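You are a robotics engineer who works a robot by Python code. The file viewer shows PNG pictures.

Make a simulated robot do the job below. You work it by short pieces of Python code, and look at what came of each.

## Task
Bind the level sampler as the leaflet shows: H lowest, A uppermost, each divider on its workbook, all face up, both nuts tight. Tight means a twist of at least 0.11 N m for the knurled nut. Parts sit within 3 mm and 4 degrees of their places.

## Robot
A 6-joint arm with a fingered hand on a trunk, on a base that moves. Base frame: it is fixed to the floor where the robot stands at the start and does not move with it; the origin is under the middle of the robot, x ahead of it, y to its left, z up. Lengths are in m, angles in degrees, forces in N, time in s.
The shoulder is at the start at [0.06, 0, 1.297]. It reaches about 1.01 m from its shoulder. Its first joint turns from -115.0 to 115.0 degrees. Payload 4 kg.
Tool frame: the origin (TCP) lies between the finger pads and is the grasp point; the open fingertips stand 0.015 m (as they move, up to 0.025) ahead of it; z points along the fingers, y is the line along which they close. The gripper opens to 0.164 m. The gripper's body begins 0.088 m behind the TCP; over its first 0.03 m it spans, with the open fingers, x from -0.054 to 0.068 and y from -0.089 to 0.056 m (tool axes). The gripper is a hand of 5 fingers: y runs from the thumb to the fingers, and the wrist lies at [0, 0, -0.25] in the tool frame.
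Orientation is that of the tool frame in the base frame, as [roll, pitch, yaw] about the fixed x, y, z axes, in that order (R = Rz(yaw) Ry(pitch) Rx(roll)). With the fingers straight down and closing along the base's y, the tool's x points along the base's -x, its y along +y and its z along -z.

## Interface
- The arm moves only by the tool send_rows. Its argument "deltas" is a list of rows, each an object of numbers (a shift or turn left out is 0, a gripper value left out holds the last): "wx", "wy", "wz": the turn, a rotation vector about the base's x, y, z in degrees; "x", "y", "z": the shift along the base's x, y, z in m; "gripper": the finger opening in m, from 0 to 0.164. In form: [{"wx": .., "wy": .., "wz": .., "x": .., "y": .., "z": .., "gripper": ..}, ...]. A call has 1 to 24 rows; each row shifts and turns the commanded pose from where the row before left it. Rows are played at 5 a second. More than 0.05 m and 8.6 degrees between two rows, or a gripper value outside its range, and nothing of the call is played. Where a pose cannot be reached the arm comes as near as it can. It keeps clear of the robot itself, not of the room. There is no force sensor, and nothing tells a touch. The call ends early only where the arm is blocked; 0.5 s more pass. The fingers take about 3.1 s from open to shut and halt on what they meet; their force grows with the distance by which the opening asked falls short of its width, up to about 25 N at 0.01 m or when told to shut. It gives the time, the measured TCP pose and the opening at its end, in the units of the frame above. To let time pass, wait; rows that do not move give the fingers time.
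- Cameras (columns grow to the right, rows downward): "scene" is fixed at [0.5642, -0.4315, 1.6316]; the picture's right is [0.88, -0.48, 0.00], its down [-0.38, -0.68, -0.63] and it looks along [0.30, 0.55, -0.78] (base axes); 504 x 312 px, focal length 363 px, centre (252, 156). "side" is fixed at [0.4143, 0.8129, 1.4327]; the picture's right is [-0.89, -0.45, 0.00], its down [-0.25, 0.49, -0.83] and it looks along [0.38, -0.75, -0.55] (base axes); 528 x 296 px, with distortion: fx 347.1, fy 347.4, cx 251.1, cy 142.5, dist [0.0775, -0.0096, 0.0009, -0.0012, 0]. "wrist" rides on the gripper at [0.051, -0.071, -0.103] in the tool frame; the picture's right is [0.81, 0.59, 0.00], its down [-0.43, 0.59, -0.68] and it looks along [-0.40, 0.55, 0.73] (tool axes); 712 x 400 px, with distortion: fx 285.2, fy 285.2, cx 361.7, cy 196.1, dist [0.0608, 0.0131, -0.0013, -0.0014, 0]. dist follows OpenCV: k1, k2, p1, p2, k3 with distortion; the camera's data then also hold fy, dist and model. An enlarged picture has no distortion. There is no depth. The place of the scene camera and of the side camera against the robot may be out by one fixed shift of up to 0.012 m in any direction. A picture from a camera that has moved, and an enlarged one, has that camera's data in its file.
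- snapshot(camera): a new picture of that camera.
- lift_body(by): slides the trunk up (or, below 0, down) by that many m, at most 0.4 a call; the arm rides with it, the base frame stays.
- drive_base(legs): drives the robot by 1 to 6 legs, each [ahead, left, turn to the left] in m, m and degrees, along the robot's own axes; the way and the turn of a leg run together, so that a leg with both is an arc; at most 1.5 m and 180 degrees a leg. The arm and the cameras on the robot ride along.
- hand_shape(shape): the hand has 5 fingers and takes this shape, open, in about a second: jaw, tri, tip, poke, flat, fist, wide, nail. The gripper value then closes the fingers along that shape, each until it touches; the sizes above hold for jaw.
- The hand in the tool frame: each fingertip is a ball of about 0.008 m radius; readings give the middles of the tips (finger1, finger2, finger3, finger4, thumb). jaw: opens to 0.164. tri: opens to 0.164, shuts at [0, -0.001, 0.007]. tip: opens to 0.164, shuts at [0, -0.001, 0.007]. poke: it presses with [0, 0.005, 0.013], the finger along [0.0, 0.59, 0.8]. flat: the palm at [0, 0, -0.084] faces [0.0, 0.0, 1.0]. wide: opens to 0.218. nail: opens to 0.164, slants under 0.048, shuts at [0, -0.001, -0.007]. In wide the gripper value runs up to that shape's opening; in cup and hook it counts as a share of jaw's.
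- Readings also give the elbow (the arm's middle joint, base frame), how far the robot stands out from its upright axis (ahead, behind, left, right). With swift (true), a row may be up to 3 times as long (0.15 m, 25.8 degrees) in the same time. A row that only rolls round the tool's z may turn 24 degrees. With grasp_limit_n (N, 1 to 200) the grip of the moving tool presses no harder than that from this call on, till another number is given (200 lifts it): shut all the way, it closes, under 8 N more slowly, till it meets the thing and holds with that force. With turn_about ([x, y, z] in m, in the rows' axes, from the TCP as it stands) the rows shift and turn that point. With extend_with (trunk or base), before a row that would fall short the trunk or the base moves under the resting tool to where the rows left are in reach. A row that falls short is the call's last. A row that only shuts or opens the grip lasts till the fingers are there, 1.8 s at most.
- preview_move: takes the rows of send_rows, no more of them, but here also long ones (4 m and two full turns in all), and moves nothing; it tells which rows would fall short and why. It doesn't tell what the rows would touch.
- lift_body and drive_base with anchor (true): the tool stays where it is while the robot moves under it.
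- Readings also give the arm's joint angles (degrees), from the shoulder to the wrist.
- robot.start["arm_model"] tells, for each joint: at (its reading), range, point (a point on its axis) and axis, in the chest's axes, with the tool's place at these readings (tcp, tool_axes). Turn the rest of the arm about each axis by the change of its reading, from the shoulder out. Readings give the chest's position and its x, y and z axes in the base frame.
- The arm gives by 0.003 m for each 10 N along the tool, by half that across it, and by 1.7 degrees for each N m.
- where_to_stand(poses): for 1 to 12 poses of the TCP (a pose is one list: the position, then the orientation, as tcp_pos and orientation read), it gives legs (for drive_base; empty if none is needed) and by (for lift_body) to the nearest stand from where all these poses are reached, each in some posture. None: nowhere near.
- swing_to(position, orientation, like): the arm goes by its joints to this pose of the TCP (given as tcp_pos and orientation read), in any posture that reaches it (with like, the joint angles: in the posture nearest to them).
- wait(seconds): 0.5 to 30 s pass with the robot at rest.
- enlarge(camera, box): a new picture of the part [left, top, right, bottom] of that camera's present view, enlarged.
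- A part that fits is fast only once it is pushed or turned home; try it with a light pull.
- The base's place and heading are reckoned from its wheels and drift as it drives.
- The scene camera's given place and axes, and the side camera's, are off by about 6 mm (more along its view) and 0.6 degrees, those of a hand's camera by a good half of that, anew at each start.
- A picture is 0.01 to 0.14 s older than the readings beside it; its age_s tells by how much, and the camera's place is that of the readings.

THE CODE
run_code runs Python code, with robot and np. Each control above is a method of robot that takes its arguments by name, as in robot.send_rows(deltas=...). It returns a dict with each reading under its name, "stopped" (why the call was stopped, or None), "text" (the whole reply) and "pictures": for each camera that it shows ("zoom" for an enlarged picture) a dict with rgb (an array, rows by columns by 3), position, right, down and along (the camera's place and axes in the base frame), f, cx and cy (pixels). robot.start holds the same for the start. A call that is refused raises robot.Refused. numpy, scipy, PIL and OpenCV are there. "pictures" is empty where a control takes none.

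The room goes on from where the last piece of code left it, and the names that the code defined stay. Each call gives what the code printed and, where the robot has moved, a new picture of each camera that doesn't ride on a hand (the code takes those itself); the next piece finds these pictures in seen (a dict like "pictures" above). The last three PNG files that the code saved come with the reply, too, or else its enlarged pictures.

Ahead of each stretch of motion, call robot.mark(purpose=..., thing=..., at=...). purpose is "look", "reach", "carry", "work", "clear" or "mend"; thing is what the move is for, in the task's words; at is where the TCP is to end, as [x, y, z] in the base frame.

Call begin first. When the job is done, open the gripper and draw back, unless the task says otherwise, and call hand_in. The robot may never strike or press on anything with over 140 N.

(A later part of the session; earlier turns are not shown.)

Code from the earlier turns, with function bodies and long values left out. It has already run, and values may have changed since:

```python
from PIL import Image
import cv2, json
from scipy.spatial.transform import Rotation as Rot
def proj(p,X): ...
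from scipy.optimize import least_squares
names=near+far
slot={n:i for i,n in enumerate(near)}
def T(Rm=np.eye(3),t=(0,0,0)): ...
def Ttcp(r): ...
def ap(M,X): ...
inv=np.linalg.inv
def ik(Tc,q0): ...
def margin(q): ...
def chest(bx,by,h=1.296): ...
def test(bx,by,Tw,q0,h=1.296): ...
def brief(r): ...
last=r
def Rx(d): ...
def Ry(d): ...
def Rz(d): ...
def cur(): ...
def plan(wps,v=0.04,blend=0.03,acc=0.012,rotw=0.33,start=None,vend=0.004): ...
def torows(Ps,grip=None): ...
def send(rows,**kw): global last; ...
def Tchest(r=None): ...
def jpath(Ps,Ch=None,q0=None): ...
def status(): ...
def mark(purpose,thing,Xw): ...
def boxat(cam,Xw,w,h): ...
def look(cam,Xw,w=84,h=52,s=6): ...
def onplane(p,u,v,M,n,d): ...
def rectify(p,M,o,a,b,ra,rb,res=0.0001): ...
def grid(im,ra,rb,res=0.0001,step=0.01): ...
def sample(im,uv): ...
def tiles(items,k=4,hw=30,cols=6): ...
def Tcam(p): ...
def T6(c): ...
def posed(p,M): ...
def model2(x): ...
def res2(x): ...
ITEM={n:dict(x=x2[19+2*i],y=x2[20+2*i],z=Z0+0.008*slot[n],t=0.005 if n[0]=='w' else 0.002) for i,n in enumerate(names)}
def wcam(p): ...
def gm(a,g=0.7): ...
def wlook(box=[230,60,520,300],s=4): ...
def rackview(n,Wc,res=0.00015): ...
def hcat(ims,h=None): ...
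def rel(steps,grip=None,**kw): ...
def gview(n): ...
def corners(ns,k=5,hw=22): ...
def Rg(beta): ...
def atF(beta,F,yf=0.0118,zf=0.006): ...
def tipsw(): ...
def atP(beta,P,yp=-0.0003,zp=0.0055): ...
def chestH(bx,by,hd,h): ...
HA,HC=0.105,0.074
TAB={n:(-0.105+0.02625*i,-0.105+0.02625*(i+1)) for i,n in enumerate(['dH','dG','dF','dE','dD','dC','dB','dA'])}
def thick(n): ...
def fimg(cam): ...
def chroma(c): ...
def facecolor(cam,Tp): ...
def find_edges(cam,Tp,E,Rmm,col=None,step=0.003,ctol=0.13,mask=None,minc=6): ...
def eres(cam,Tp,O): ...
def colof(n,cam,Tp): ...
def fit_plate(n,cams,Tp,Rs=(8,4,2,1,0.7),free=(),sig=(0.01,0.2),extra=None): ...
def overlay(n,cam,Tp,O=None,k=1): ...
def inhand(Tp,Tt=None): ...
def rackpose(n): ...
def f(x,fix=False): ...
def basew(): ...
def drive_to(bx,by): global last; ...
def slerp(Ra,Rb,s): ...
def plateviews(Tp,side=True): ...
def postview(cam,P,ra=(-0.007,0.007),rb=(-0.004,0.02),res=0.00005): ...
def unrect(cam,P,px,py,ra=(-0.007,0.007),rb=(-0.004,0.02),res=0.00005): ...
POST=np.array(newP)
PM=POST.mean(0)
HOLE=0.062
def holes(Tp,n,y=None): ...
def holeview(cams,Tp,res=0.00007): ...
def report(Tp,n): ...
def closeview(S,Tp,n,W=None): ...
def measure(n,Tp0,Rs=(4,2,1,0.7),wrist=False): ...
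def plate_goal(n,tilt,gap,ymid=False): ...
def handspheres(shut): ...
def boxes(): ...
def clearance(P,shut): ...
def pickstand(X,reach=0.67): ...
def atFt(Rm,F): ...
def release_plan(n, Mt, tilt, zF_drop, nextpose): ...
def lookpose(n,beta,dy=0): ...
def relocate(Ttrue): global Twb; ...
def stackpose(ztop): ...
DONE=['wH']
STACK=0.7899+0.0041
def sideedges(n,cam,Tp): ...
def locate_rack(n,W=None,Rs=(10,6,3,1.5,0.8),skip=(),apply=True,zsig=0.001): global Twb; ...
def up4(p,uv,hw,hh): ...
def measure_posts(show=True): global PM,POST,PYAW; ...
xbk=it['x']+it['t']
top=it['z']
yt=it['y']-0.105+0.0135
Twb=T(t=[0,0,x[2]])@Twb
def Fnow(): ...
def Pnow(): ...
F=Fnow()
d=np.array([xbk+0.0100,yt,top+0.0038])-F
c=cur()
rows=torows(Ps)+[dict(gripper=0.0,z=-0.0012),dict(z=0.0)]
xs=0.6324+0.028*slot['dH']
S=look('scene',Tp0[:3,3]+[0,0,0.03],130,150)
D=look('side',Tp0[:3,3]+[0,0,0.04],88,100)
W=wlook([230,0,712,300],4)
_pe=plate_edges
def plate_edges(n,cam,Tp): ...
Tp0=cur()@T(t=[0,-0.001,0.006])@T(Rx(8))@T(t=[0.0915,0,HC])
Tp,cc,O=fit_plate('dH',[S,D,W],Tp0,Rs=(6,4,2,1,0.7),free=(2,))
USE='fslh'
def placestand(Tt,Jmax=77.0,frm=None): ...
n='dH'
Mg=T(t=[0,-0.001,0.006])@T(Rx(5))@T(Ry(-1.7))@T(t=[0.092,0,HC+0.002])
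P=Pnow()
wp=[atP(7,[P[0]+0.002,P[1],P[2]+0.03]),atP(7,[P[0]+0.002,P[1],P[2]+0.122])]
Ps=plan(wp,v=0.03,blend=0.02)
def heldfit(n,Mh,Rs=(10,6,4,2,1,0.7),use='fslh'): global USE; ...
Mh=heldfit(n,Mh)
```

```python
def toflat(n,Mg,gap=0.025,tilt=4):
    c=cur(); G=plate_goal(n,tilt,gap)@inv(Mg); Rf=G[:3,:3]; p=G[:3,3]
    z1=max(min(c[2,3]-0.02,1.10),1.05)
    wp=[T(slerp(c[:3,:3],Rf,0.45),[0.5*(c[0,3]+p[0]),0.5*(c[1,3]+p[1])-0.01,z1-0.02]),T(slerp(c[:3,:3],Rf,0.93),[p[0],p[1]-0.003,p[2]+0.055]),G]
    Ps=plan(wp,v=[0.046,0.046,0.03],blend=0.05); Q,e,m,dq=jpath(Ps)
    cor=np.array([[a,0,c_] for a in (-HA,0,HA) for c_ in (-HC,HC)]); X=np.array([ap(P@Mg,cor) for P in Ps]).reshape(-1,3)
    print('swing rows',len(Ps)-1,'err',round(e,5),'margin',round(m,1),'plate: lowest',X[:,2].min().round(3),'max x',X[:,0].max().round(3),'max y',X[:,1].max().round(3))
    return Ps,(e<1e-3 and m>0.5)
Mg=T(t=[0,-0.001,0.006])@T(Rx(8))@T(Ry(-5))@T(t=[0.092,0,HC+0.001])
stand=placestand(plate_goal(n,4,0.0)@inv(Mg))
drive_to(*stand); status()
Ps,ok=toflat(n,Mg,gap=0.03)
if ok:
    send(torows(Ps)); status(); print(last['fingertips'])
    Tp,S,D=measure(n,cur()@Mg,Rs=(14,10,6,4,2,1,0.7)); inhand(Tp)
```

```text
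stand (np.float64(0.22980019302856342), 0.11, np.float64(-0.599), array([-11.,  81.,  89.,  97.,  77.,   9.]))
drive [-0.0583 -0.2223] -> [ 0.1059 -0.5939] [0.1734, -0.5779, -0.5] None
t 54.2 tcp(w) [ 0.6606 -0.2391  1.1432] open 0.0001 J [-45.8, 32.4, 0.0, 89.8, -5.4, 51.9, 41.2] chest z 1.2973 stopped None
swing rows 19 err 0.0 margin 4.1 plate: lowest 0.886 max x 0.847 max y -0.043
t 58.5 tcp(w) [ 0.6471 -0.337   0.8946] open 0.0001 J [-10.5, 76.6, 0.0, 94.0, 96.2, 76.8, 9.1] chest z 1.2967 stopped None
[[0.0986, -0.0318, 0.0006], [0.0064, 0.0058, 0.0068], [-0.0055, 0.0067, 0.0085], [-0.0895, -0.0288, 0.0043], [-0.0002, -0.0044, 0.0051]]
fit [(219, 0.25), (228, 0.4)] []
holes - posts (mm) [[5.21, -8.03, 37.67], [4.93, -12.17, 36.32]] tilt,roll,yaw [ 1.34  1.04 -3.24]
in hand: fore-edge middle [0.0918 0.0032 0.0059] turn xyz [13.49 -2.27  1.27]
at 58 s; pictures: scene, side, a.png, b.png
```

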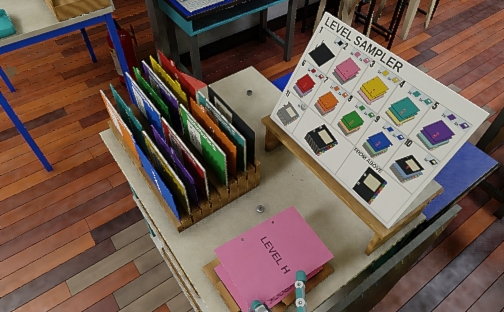

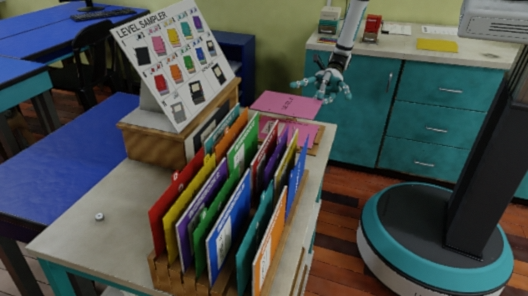

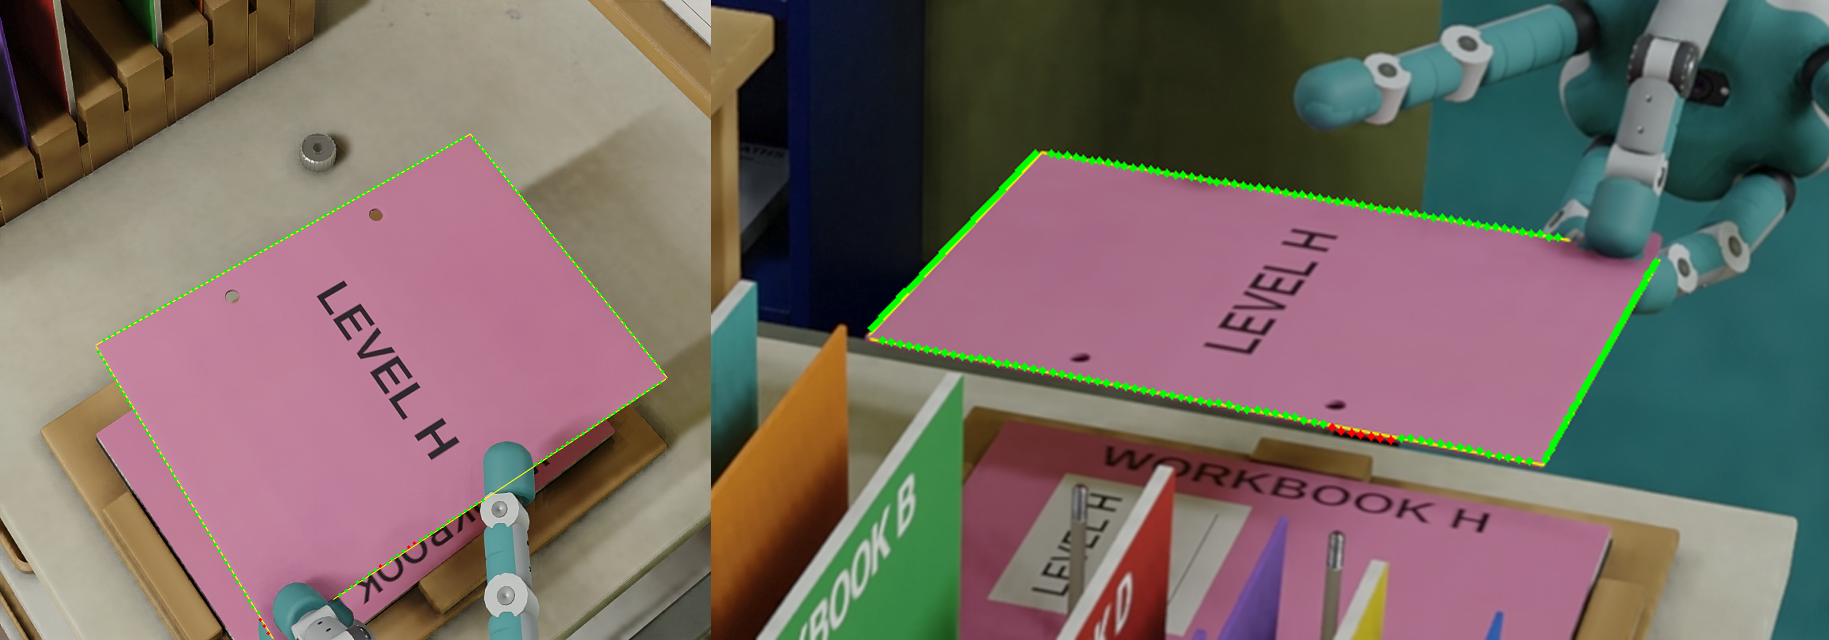

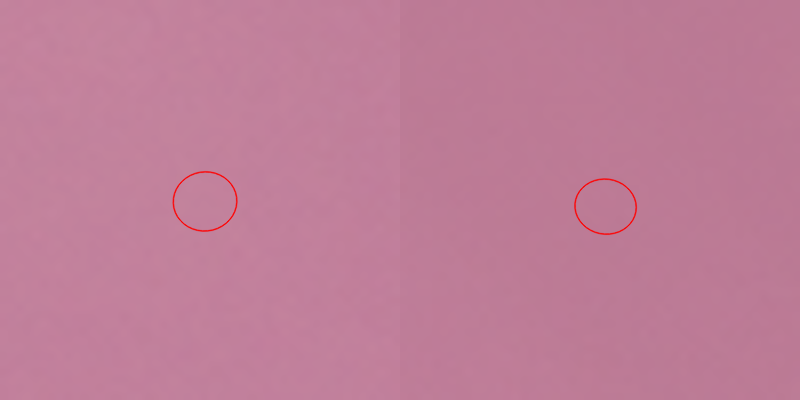

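```python
def label(n): return {'w':'workbook ','d':'divider '}.get(n[0],'')+(n[1] if n!='cov' else 'front cover')
def approach(n,Tp,tilt=4,gap=0.004):
    Mt=inv(cur())@Tp; G=plate_goal(n,tilt,gap)@inv(Mt); Ps=plan([G],v=0.015,vend=0.003); Q,e,m,dq=jpath(Ps); print('rows',len(Ps)-1,'margin',round(m,1),'clear',round(clearance(G,True),4))
    assert e<1e-3 and m>0.3 and clearance(G,True)>0.002
    mark('carry',label(n),G[:3,3]); send(torows(Ps)); status()
    return measure(n,cur()@Mt)[0]
def insert(n,Tp,tilt=4,depth=0.008):
    Mt=inv(cur())@Tp; g=(holes(Tp,n)-POST)[:,2].min()
    wp=[plate_goal(n,tilt,min(0.002,g-0.0003))@inv(Mt),plate_goal(n,tilt,-depth)@inv(Mt)]; print('clear',round(clearance(wp[-1],True),4))
    assert clearance(wp[-1],True)>0.001
    mark('carry',label(n),wp[-1][:3,3]); Ps=plan(wp,v=[0.0015,0.0035],blend=0.0005,vend=0.001,acc=0.003); send(torows(Ps)); status()
    return measure(n,cur()@Mt)[0]
Tp=approach(n,Tp); inhand(Tp)
```

```text
rows 4 margin 4.4 clear 0.0489
t 59.8 tcp(w) [ 0.648  -0.3308  0.8731] open 0.0001 J [-11.8, 77.0, 0.0, 91.5, 93.0, 71.6, 10.3] chest z 1.2967 stopped None
fit [(217, 0.3), (208, 0.21)] []
holes - posts (mm) [[-1.76, 0.64, 3.52], [-1.9, 1.42, 3.37]] tilt,roll,yaw [-4.18  0.21  0.3 ]
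in hand: fore-edge middle [0.0923 0.0035 0.0066] turn xyz [13.35 -2.75  1.33]
at 60 s; pictures: scene, side, a.png, b.png
```

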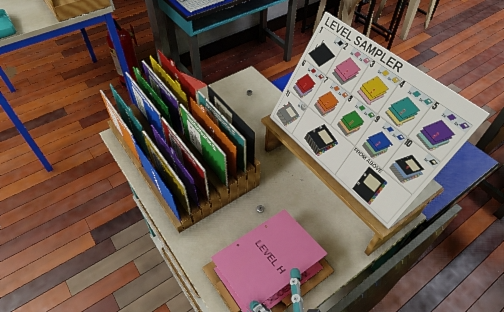

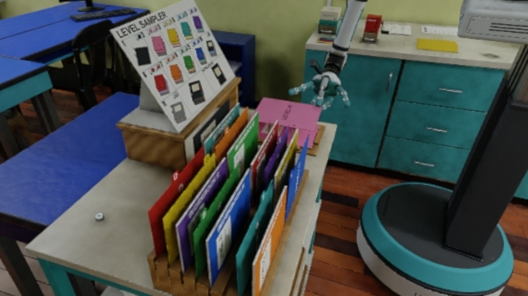

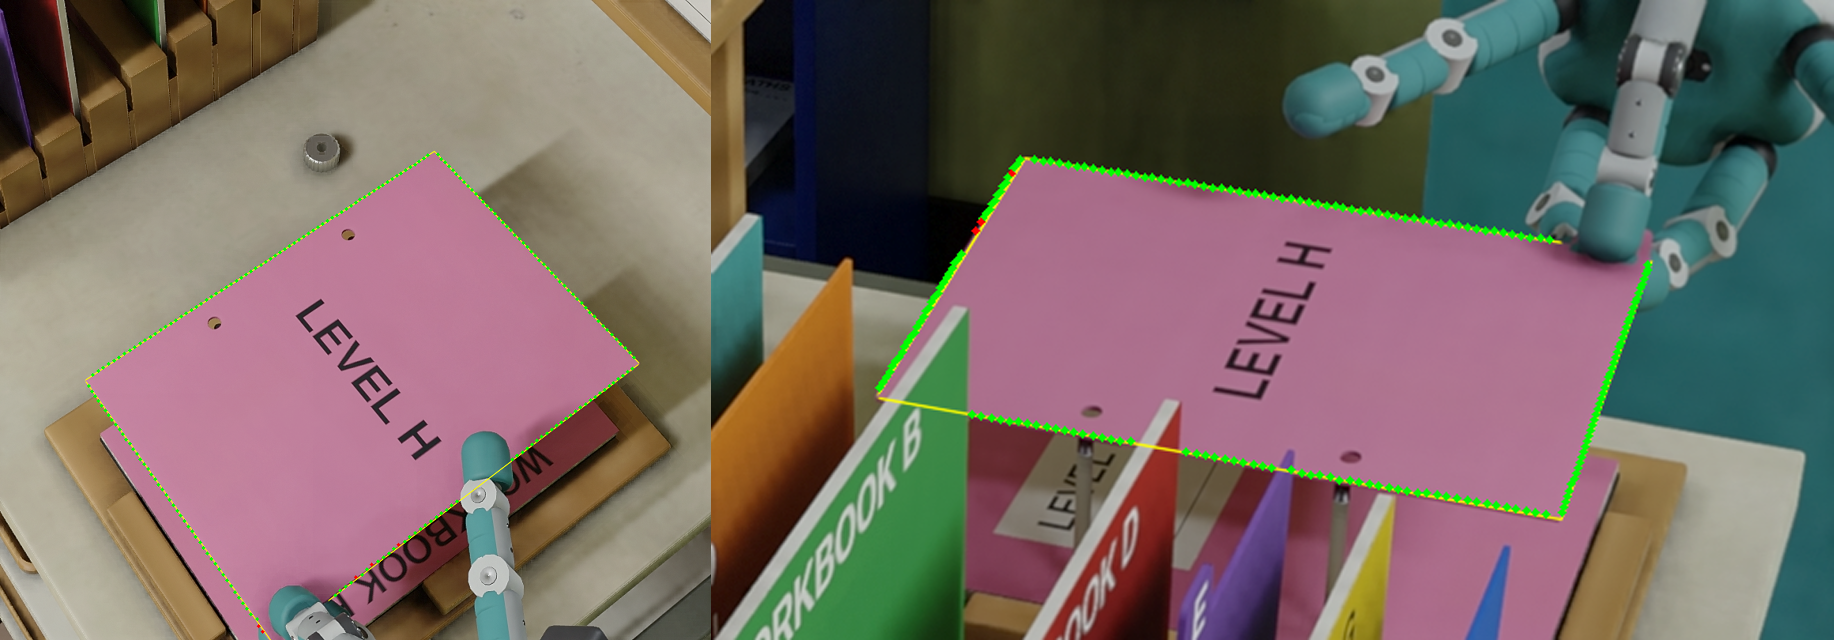

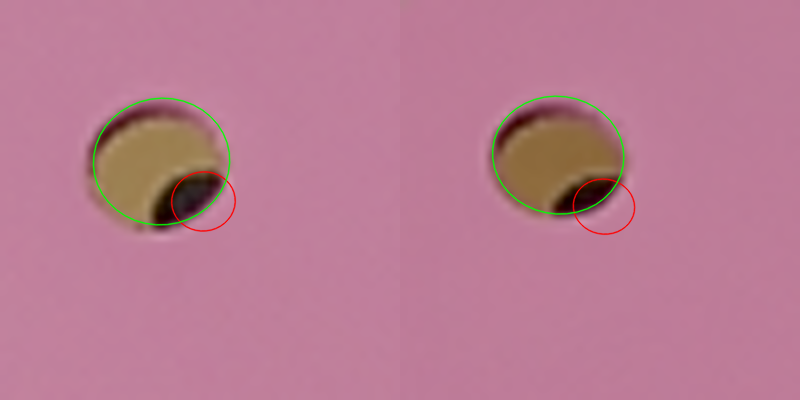

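```python
Tp=insert(n,Tp); inhand(Tp)
```

```text
clear 0.0374
t 61.5 tcp(w) [ 0.6498 -0.3306  0.8616] open 0.0001 J [-11.8, 79.1, 0.0, 89.7, 93.7, 71.8, 9.8] chest z 1.2967 stopped None
fit [(216, 0.27), (212, 0.23)] []
holes - posts (mm) [[0.93, 0.64, -1.12], [0.79, 0.84, -0.7]] tilt,roll,yaw [-1.4  -0.19 -0.13]
in hand: fore-edge middle [0.0921 0.0034 0.0063] turn xyz [15.84 -2.67  1.2 ]
at 61 s; pictures: scene, side, a.png, b.png
```

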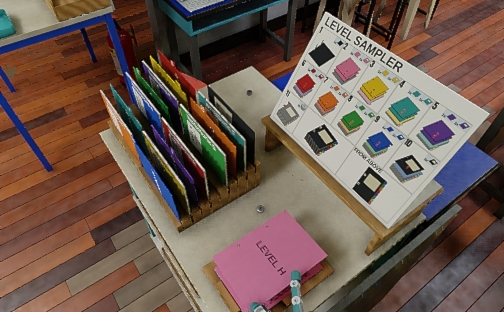

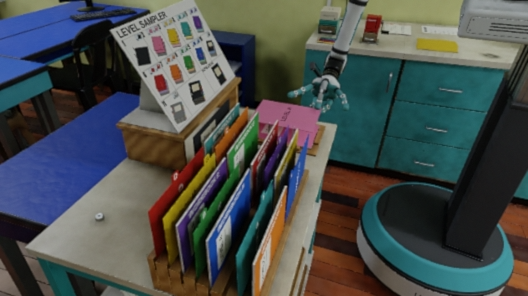

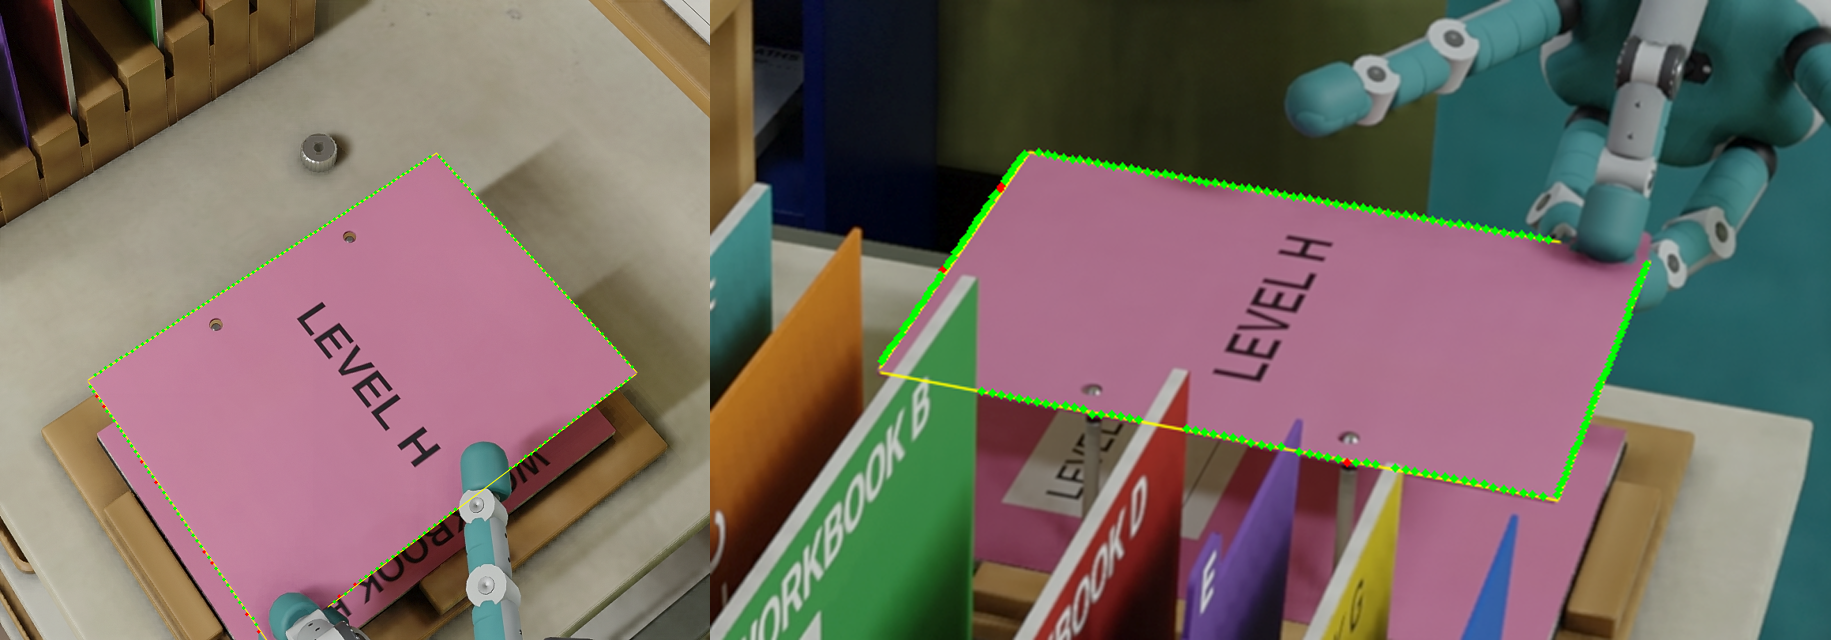

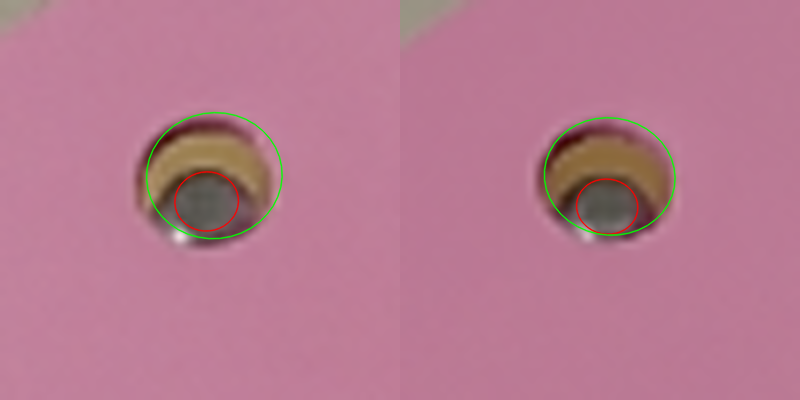

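```python
def find_hole(S,Tp,s,r0=0.00325):
    F=fimg(S); c=np.array([s*0.04,HOLE]); a=np.linspace(0,2*np.pi,48,endpoint=False); u=np.stack([np.cos(a),np.sin(a)],1)
    for it_ in range(3):
        rr=np.arange(-0.0016,0.0024,0.00005)+r0; P=c+u[:,None]*rr[None,:,None]
        pr=sample(F,proj(S,ap(Tp,np.stack([P[...,0],0*P[...,0],P[...,1]],-1)))); ref=np.median(pr[:,-8:].reshape(-1,3),0)
        d=np.linalg.norm(pr-ref,axis=2); pts=[]
        for k in range(len(a)):
            m=d[k,rr<r0-0.0001].max(); idx=np.where(d[k]>0.5*m)[0]
            if m>14 and len(idx) and idx[-1]<len(rr)-6: pts.append(c+u[k]*rr[idx[-1]])
        pts=np.array(pts)
        if len(pts)<12: return None
        sol=least_squares(lambda x:np.r_[np.linalg.norm(pts-x[:2],axis=1)-x[2],(x[2]-r0)*3]*1000,np.r_[c,r0],loss='cauchy',f_scale=0.12,x_scale=1e-3); c=sol.x[:2]
    return c,sol.x[2],int((np.abs(sol.fun[:-1])<0.2).sum())
def refine_holes(S,Tp):
    H=[find_hole(S,Tp,s) for s in (-1,1)]
    if any(h is None or h[2]<18 for h in H): print('holes not found',H); return Tp
    d=np.array([h[0]-[s*0.04,HOLE] for h,s in zip(H,(-1,1))]); print('hole rims vs model (mm)',(d*1000).round(2).tolist(),[(round(h[1]*2000,2),h[2]) for h in H])
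    m=d.mean(0); ang=-np.degrees((d[1,1]-d[0,1])/0.08)
    return Tp@T(t=[m[0],0,HOLE+m[1]])@T(Ry(ang))@T(t=[0,0,-HOLE])
def measure(n,Tp0,Rs=(4,2,1,0.7),rims=True):
    X=Tp0[:3,3]; S=look('scene',X+[0,0.005,0],150,135); D=look('side',X,105,60)
    Tp,cc,O=fit_plate(n,[S,D],Tp0,Rs=Rs); ov=hcat([overlay(n,c,Tp,o) for c,o in zip(cc,O)],480)
    if rims: Tp=refine_holes(S,Tp)
    report(Tp,n); cv_=cv2.resize(closeview(S,Tp,n),None,fx=0.6,fy=0.6,interpolation=cv2.INTER_AREA)
    Image.fromarray(np.hstack([ov,np.vstack([cv_[:,:240],cv_[:,240:]])])).save('a.png')
    return Tp,S,D
Tp=refine_holes(S:=look('scene',PM,84,52),Tp); report(Tp,n)
e=(holes(Tp,n)-POST).mean(0)
rel([[-e[0]*0.6,-e[1]*0.6,0],[-e[0]*0.5,-e[1]*0.5,0],[0,0,-0.001]]); status()
Tp=measure(n,T(t=[0,0,-0.003])@Tp,Rs=(7,4,2,1,0.7))[0]; inhand(Tp)
```

```text
hole rims vs model (mm) [[-0.49, 0.0], [-0.36, -0.1]] [(np.float64(6.57), 37), (np.float64(6.45), 44)]
holes - posts (mm) [[0.5, 0.64, -1.12], [0.36, 0.74, -0.7]] tilt,roll,yaw [-1.4  -0.19 -0.2 ]
t 62.6 tcp(w) [ 0.6489 -0.3313  0.8609] open 0.0002 J [-11.6, 79.2, 0.0, 89.8, 93.6, 71.8, 9.6] chest z 1.2967 stopped None
fit [(216, 0.22), (183, 0.21)] []
hole rims vs model (mm) [[-0.44, -0.06], [-0.09, -0.14]] [(np.float64(6.57), 24), (np.float64(6.52), 20)]
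holes - posts (mm) [[-0.64, -1.06, -7.65], [-0.8, -1.01, -8.94]] tilt,roll,yaw [-3.11  1.05 -0.2 ]
in hand: fore-edge middle [0.0913 0.0062 0.0062] turn xyz [14.1  -2.8   2.39]
at 63 s; pictures: scene, side, a.png
```

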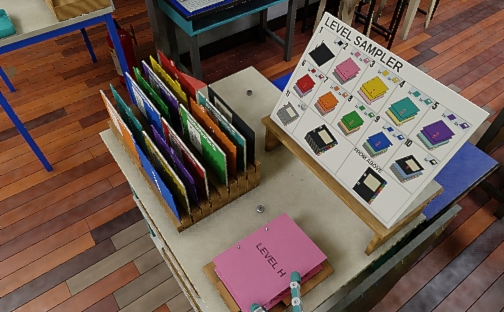

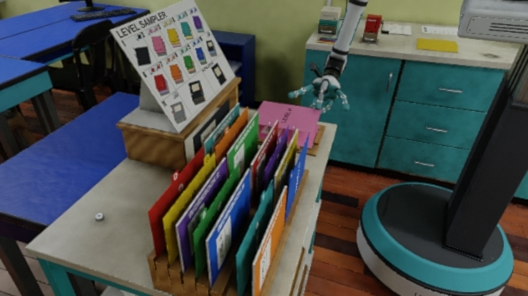

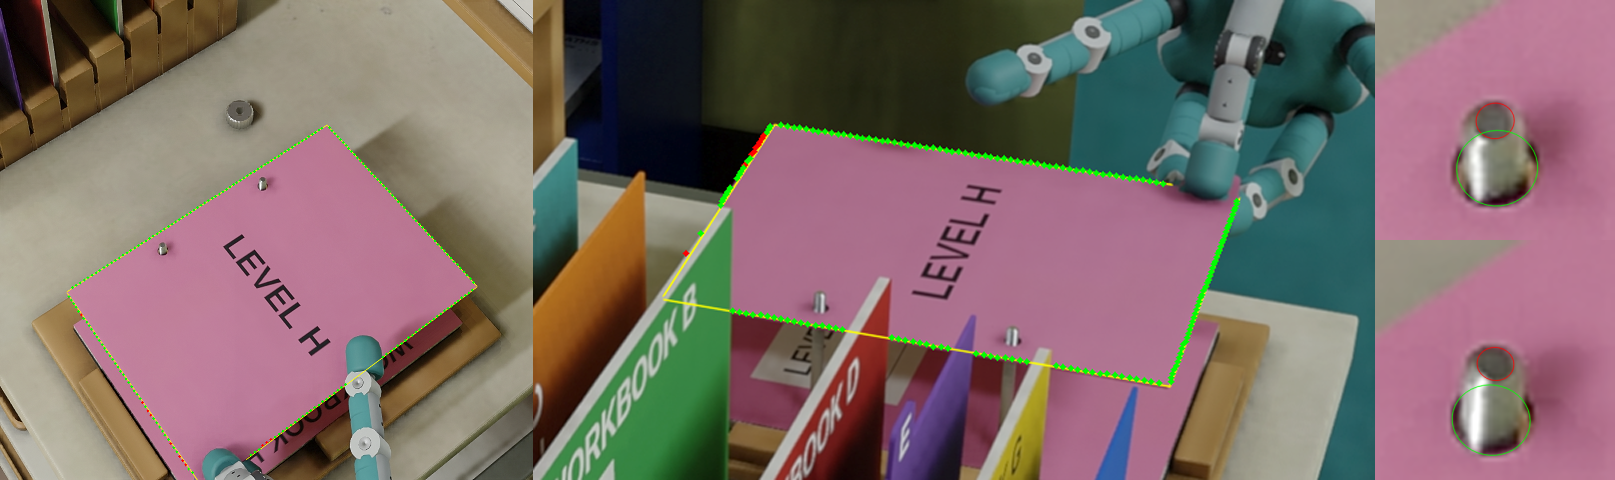

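```python
def release_plan(n,Mt,tilt,nextpose,zF_drop=0.004,cl=0.004,back=0.042):
    A_=None
    for tl in np.arange(3,tilt+0.1,0.5):          # least tilt that gets the holes lowest
        for gap in np.arange(STACK+0.003+0.012*np.sin(np.radians(tl))-PM[2],0.0,0.0005):
            Q_=plate_goal(n,tl,gap,True)@inv(Mt)
            if clearance(Q_,False)>cl: break
        if A_ is None or gap<best[0]-0.0006: A_=Q_; best=(gap,tl)
    PA=plan([A_],v=0.008,vend=0.003)
    F=ap(A_,[0,0.012,0.006]); Rn=nextpose[:3,:3]; t0=np.degrees(np.arcsin(-A_[2,2]))
    R1=Rx(-max(22-t0,2))@A_[:3,:3]; R2=Rx(-max(32-t0,8))@A_[:3,:3]
    for dz in np.arange(0.012,-0.0001,-0.001):
        wp=[atFt(R1,F+[0,-0.018,-dz]),atFt(R2,F+[0,-back,-dz+0.004]),T(slerp(R2,Rn,0.25),F+[0,-back-0.013,0.07]),nextpose]
        PB=plan(wp,v=[0.02,0.03,0.046,0.046],blend=0.012,start=A_)
        if min(clearance(p,False) for p in PB[:9])>cl-0.0005: break
    print('release: hole gap, tilt',np.round(best,4),'tcp',A_[:3,3],'drop',round(dz,3),'rows',len(PA)-1,len(PB)-1,'clear',np.round([clearance(p,False) for p in PB[:7]],4),'joints',np.round(jpath(PA+PB[1:])[1:],2))
    return PA,PB
def next_from_here(LP):
    stand=pickstand(LP[:3,3]); NP=LP.copy(); NP[:2,3]+=basew()[:2,3]-stand; NP[2,3]=max(NP[2,3],0.99); return NP
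def release(n,Tp,LP,tilt=10,**kw):
    global STACK
    Mt=inv(cur())@Tp; NP=next_from_here(LP); PA,PB=release_plan(n,Mt,tilt,NP,**kw)
    mark('carry',label(n),PA[-1][:3,3]); send(torows(PA)+[dict(gripper=0.015)]); status(); print('planned',PA[-1][:3,3])
    if last['stopped']: return
    Sx=look('scene',PM+[0,-0.06,-0.04],150,135); Image.fromarray(gm(Sx['rgb'],0.8)[::2,::2]).save('b.png')
    mark('clear',label(n),PB[-1][:3,3]); send(torows(PB)); status()
    DONE.append(n); STACK+=thick(n)
def gopick(n,LP):
    mark('reach',label(n),LP[:3,3]); d=LP[:2,3]-cur()[:2,3]; drive_to(*(basew()[:2,3]+d)); status()
def checkstack(n):
    global STACK
    pv=measure_posts(); Tp0=stackpose(STACK); S=look('scene',Tp0[:3,3],140,125); D=look('side',Tp0[:3,3],105,60)
    Tp,cc,O=fit_plate(n,[S,D],Tp0,Rs=(3,2,1,0.7)); print('top of',n,'at',round(Tp[2,3],4),'expected',round(STACK,4)); report(Tp,n)
    Image.fromarray(hcat([gm(S['rgb'],0.8),gm(D['rgb'],0.8)],560)).save('c.png')
LP=lookpose('wG',11,0.034)
release(n,Tp,LP)
```

```text
release: hole gap, tilt [-0.0564  9.5   ] tcp [ 0.6493 -0.3282  0.8262] drop 0.006 rows 5 19 clear [0.0047 0.0037 0.0085 0.0136 0.0274 0.0454 0.0641] joints [ 0.    9.21 10.98]
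t 65.1 tcp(w) [ 0.6509 -0.3273  0.8248] open 0.0149 J [-13.3, 80.6, 0.0, 88.7, 94.9, 65.3, 8.1] chest z 1.2967 stopped None
planned [ 0.6493 -0.3282  0.8262]
t 69.2 tcp(w) [ 0.6147 -0.1304  0.9951] open 0.0149 J [-57.3, 50.2, 0.0, 83.2, -12.8, 40.0, 59.2] chest z 1.2965 stopped None
at 69 s; pictures: scene, side, b.png
```

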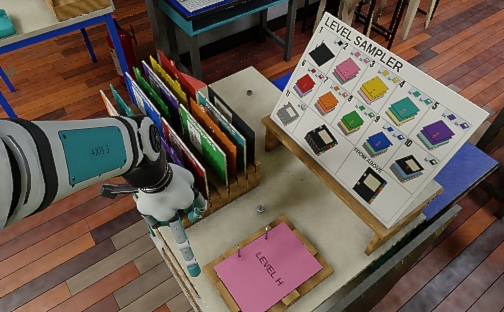

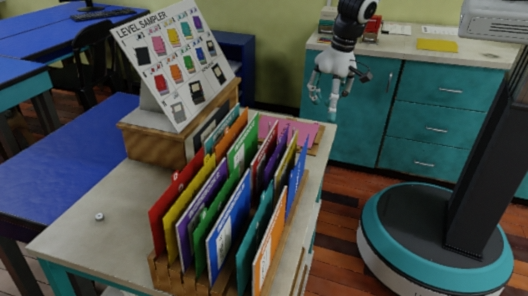

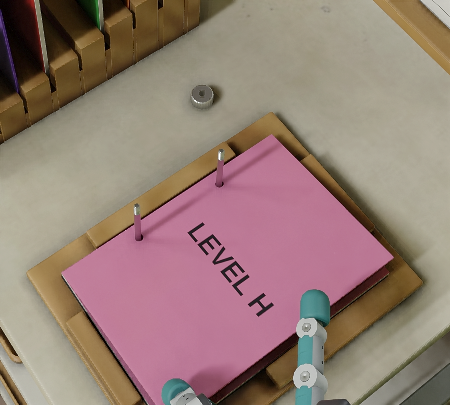

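```python
def fullhand(shut=False):
    L=[tuple(r) for r in handspheres(shut)]
    k=0.006 if shut else 0
    L+=[(0,-0.015+k,0.006,0.0107),(0,-0.021+k,-0.002,0.0107),(0,-0.0275+k,-0.011,0.011),(0,-0.038+k,-0.024,0.011),(0,-0.049+k*.6,-0.036,0.0135),(0,-0.046,-0.06,0.012),(0,-0.042,-0.09,0.016),(0.056,-0.078,-0.112,0.022)]
    for s in (-1,1):
        tip=np.array([s*0.092,-0.030,0.004]) if shut else np.array([s*0.112,-0.036,-0.009]); b=np.array([s*0.04,-0.013,-0.085])
        L+=[(*(tip+(b-tip)*u),0.0107 if u==0 else 0.012) for u in (0,0.15,0.3,0.45,0.6,0.8,1)]
    return np.array(L)
def rackboxes(skip=()):
    Bx=[((0.945,-0.39,0.78),(1.17,0.07,0.925)),((0.99,-0.39,0.92),(1.17,0.07,0.99)),((1.03,-0.39,0.99),(1.17,0.07,1.18))]
    for m in names:
        if m in DONE or m in skip: continue
        v=ITEM[m]; Bx.append(((v['x'],v['y']-HA,0.78),(v['x']+v['t'],v['y']+HA,v['z'])))
        if m in TAB: Bx.append(((v['x'],v['y']+TAB[m][0],0.78),(v['x']+v['t'],v['y']+TAB[m][1],v['z']+0.0125)))
    for k in range(9): Bx.append(((0.618+0.028*k,-0.048,0.78),(0.660+0.028*k,0.404,0.8195+0.008*k)))
    return Bx
def rackclear(P,shut=False,skip=(),who=False):
    H=fullhand(shut); X=ap(P,H[:,:3]); d=np.array([np.linalg.norm(X-np.clip(X,lo,hi),axis=1)-H[:,3] for lo,hi in rackboxes(skip)])
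    if who: i,j=np.unravel_index(d.argmin(),d.shape); return round(d.min(),4),np.round(rackboxes(skip)[i][1],3),H[j].round(3)
    return d.min()
def locate(n,Rs=(10,6,3,1.5,0.8),skip=('dF',)):
    global Twb
    x,Wc=locate_rack(n,Rs=Rs,skip=skip); Twb=T(t=[0,0,x[2]])@Twb
    Image.open('a.png').resize((1020,682),Image.LANCZOS).save('a.png'); return Wc
print(rackclear(LP,who=True))
n='wG'; gopick(n,LP); checkstack('dH'); Wc=locate(n); print(cur()[:3,3]-LP[:3,3],last['fingertips'])
```

```text
(np.float64(0.0309), array([0.686, 0.065, 0.963]), array([-0.008,  0.012,  0.006,  0.011]))
drive [0.0127 0.233 ] -> [ 0.1474 -0.3729] [0.1878, -0.3535, -0.9] None
t 71.2 tcp(w) [0.6613 0.0868 0.9971] open 0.0149 J [-57.2, 50.0, 0.0, 83.5, -12.7, 39.8, 59.2] chest z 1.2972 stopped None
post match 0.75 [0.48 0.03 0.  ]; post match 0.8 [ 0.36 -0.66  0.  ]; [ 0.7422 -0.1938  0.8554] -0.59 0.08
fit [(204, 0.1), (116, 0.83)] []
top of dH at 0.7962 expected 0.7956
holes - posts (mm) [[0.4, 0.61, -60.94], [0.4, 0.38, -60.45]] tilt,roll,yaw [ 0.09 -0.24 -0.75]
hand is really at (mm) [ 0.3 -1.7  0.2] turn [ 0.05 -0.03 -0.  ] {'dA': (107, np.float64(0.1)), 'wG': (54, np.float64(0.1)), 'dE': (81, np.float64(0.2)), 'wD': (69, np.float64(-0.3)), 'wC': (0, np.float64(-0.0)), 'wA': (11, np.float64(-0.2)), 'dB': (6, np.float64(0.1))}
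[ 0.004  -0.0138  0.0012] [[0.1132, -0.0374, -0.0118], [0.0088, 0.0127, 0.0079], [-0.0101, 0.0126, 0.0071], [-0.112, -0.0358, -0.0102], [-0.0001, -0.015, 0.0055]]
at 71 s; pictures: scene, side, c.png, a.png
```

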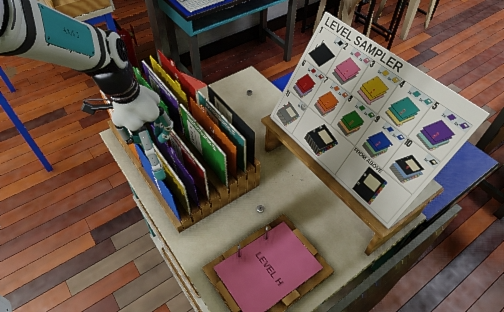

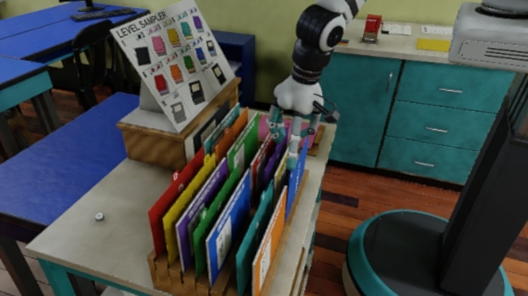

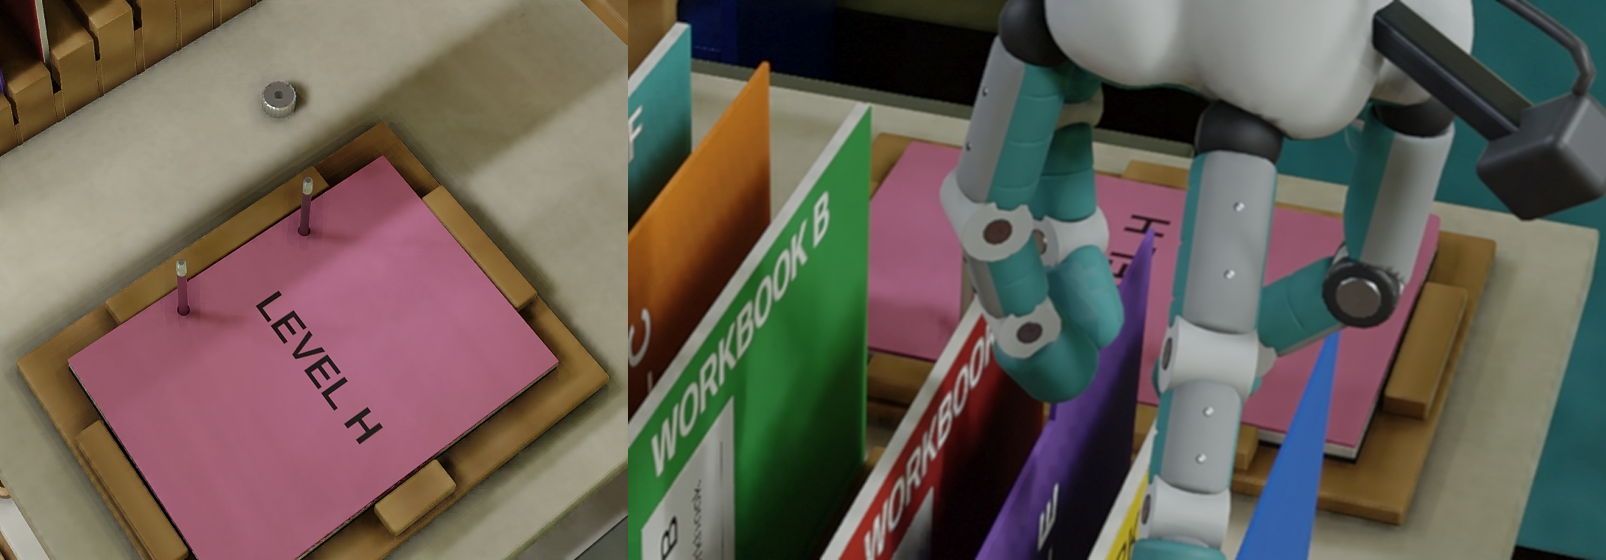

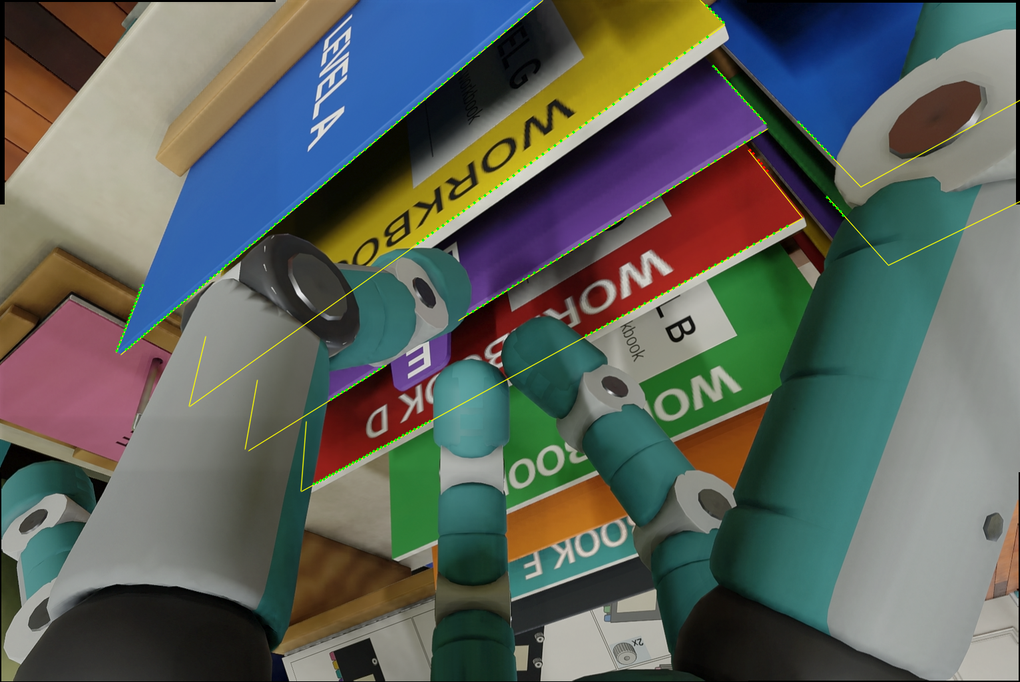

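```python
def moveF(beta,F,v=0.02,**kw):
    """go so that the finger tips' middle is at F, by the present tip readings"""
    t=np.array(last['fingertips']); f=(t[1]+t[2])/2; G=atF(beta,F,f[1],f[2]); send(torows(plan([G],v=v,**kw))); status(); return G
it=ITEM[n]; xbk=it['x']+it['t']; top=it['z']; yt=it['y']+0.034
mark('reach',label(n),[xbk,yt,top+0.004]); moveF(11,[xbk+0.0128,yt,top+0.022],v=0.012)
Wc=locate(n,Rs=(3,1.5,0.8)); print(tipsw()-[xbk,yt,top])
```

```text
t 72.4 tcp(w) [0.6601 0.1023 0.9676] open 0.0149 J [-58.1, 54.6, 0.0, 79.6, -12.9, 39.4, 59.8] chest z 1.2969 stopped None
hand is really at (mm) [ 0.1  0.1 -0.1] turn [ 0.08 -0.04  0.01] {'dA': (75, np.float64(0.0)), 'wG': (49, np.float64(0.0)), 'dE': (50, np.float64(0.1)), 'wD': (67, np.float64(-0.2)), 'wC': (0, np.float64(0.0)), 'wA': (11, np.float64(0.0)), 'dB': (0, np.float64(0.0))}
[[-0.041   0.1167  0.0296]
 [ 0.0118  0.0122  0.0196]
 [ 0.0115 -0.0067  0.0203]
 [-0.0393 -0.1085  0.0283]
 [-0.0159  0.0034  0.0168]]
at 72 s; pictures: scene, side, a.png
```

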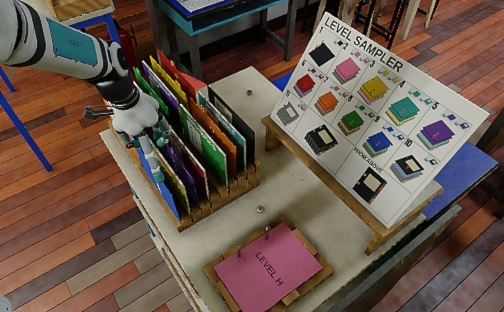

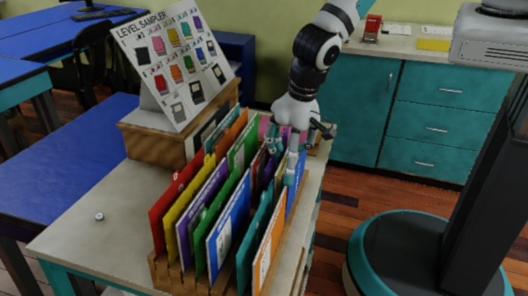

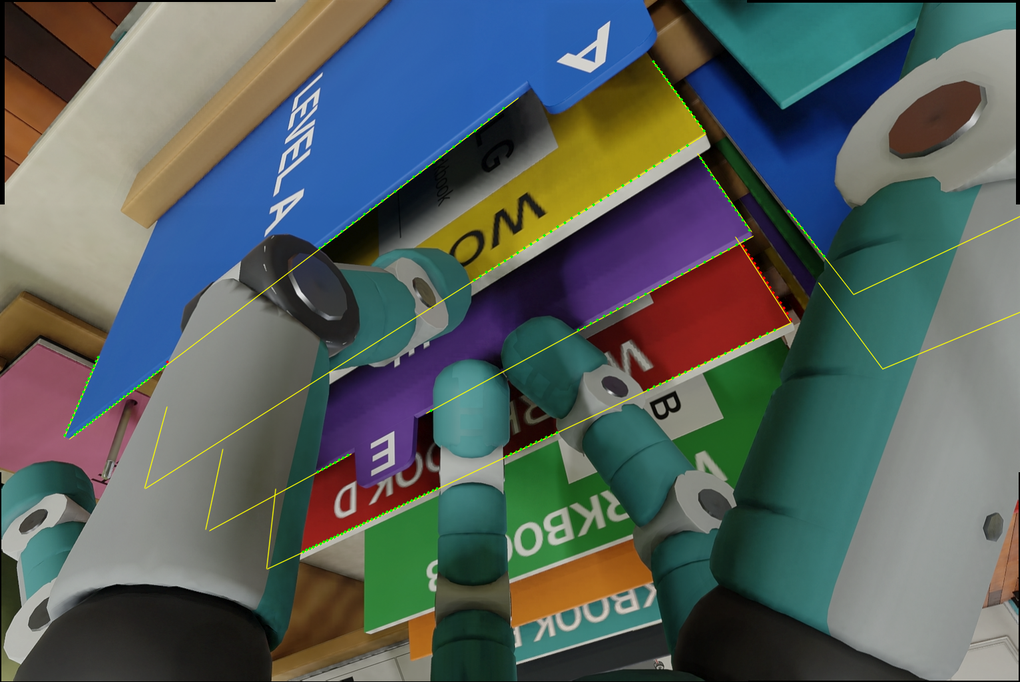

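```python
def viaF(pts,grip=None):
    F=Fnow(); st_=[]
    for p in pts:
        p=np.array([xbk+p[0],yt,top+p[1]]); st_.append(p-F); F=p
    rel(st_,grip); status(); print(tipsw()-[xbk,yt,top])
def gview(n):
    Wc=wlook([230,0,620,300],3); a=gm(Wc['rgb'],0.8)[100:800,:1000]; b=rackview(n,Wc)
    Image.fromarray(hcat([a,b],560)).save('a.png')
yt=it['y']+0.036
viaF([(0.0116,0.016),(0.0120,0.012),(0.0135,0.0088),(0.0130,0.0065),(0.0105,0.0035),(0.0082,0.0012),(0.0074,-0.0002)])
gview(n)
```

```text
t 74.2 tcp(w) [0.6552 0.1001 0.9469] open 0.0149 J [-58.3, 56.3, 0.0, 80.0, -13.5, 37.5, 60.8] chest z 1.2969 stopped None
[[-0.0459  0.1124  0.009 ]
 [ 0.0069  0.0079 -0.001 ]
 [ 0.0066 -0.011  -0.0003]
 [-0.0442 -0.1128  0.0077]
 [-0.0208 -0.001  -0.0038]]
at 74 s; pictures: scene, side, a.png
```

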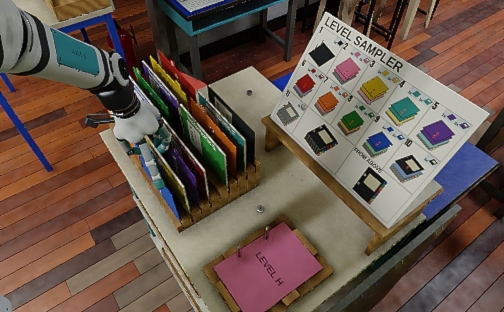

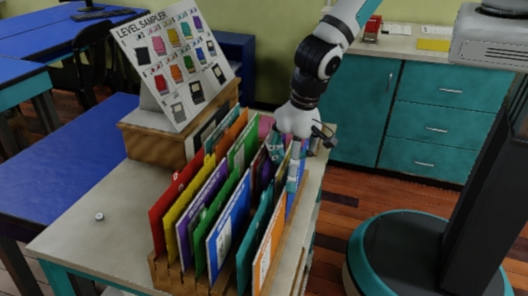

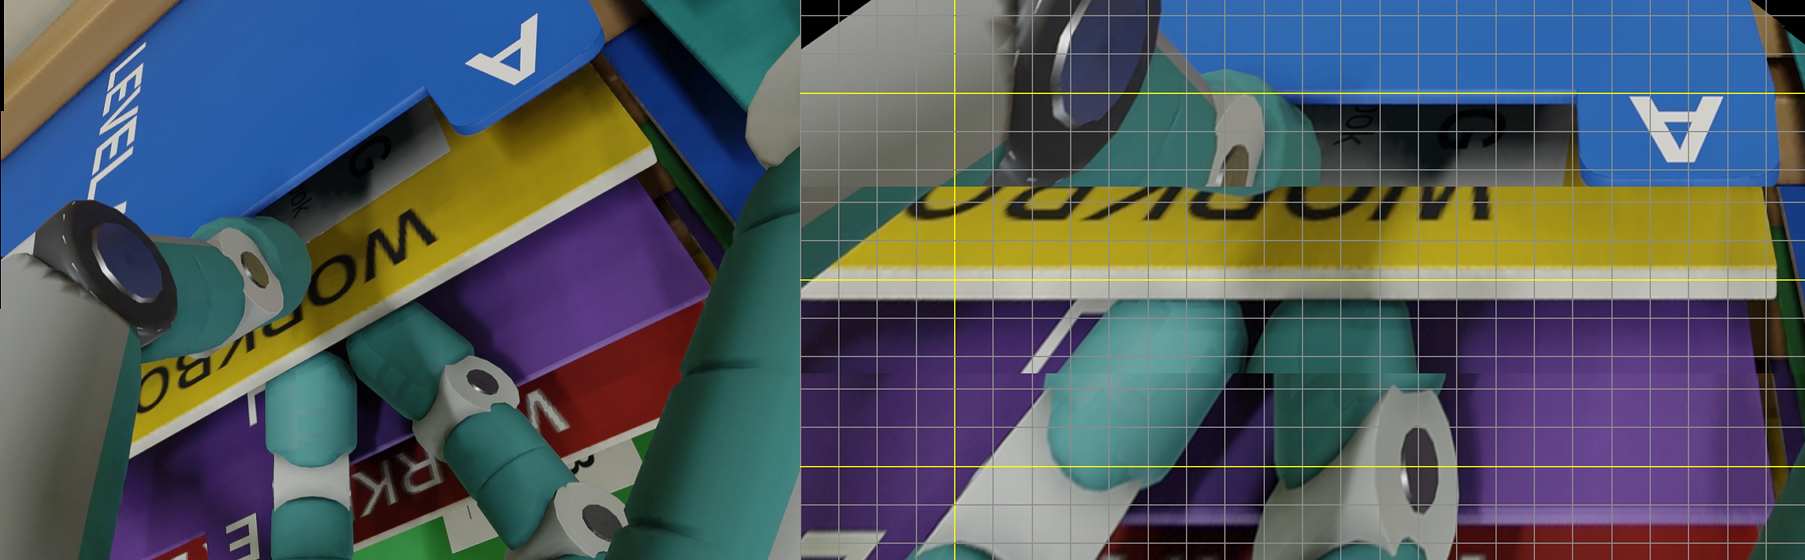

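```python
rel([[0,0,-0.0018],[0,0,0]],{0:0.0}); status(); print(tipsw()-[xbk,yt,top],last['fingertips'])
P=Pnow(); xs=0.6324+0.028*slot[n]
wp=[atP(10,[xs-0.002,P[1],P[2]+0.005]),atP(5,[xs-0.002,P[1],P[2]+0.017]),atP(1,[xs-0.003,P[1],P[2]+0.030]),atP(1,[xs-0.011,P[1],P[2]+0.031])]
mark('carry',label(n),wp[-1][:3,3]); send(torows(plan(wp,v=[0.005,0.014,0.014,0.005],blend=0.004))); status(); print(last['fingertips'])
Mh=heldfit(n,T(t=[-(P[1]-it['y']),-0.002,0.001])@T(Rx(3))@T(t=[0,0,HC]),Rs=(7,4,2,1,0.7),use='flh')
```

```text
t 75.1 tcp(w) [0.6556 0.1002 0.9469] open 0.0002 J [-58.3, 56.5, 0.0, 79.8, -13.6, 37.4, 60.8] chest z 1.2969 stopped None
[[-0.0455  0.1125  0.0092]
 [ 0.0023  0.0049 -0.0047]
 [ 0.0032 -0.0078 -0.0042]
 [-0.0438 -0.1127  0.0075]
 [-0.0153 -0.0009 -0.0038]] [[0.1132, -0.0374, -0.0118], [0.0056, 0.0071, 0.0106], [-0.0071, 0.0081, 0.0102], [-0.112, -0.0358, -0.0102], [-0.0002, -0.01, 0.0064]]
t 76.9 tcp(w) [0.65   0.1004 0.9776] open 0.0024 J [-56.0, 56.1, 0.0, 74.3, -1.4, 49.0, 49.0] chest z 1.2969 stopped None
[[0.0906, -0.0288, 0.0043], [0.0046, 0.0068, 0.0065], [-0.0058, 0.0072, 0.0075], [-0.0903, -0.0296, 0.0043], [0.0007, -0.0084, 0.0053]]
fit [(103, 0.11), (68, 0.22), (61, 0.09)] [-0.0011  0.0018  0.0001  0.0002  0.0107  0.0163]
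in hand: fore-edge middle [-0.035  -0.0027  0.0016] turn xyz [ 4.23  3.94 -0.4 ]
lowest corner [[ 0.6405 -0.0303  0.8221]
 [ 0.6391  0.1793  0.8351]]
at 77 s; pictures: scene, side, a.png
```

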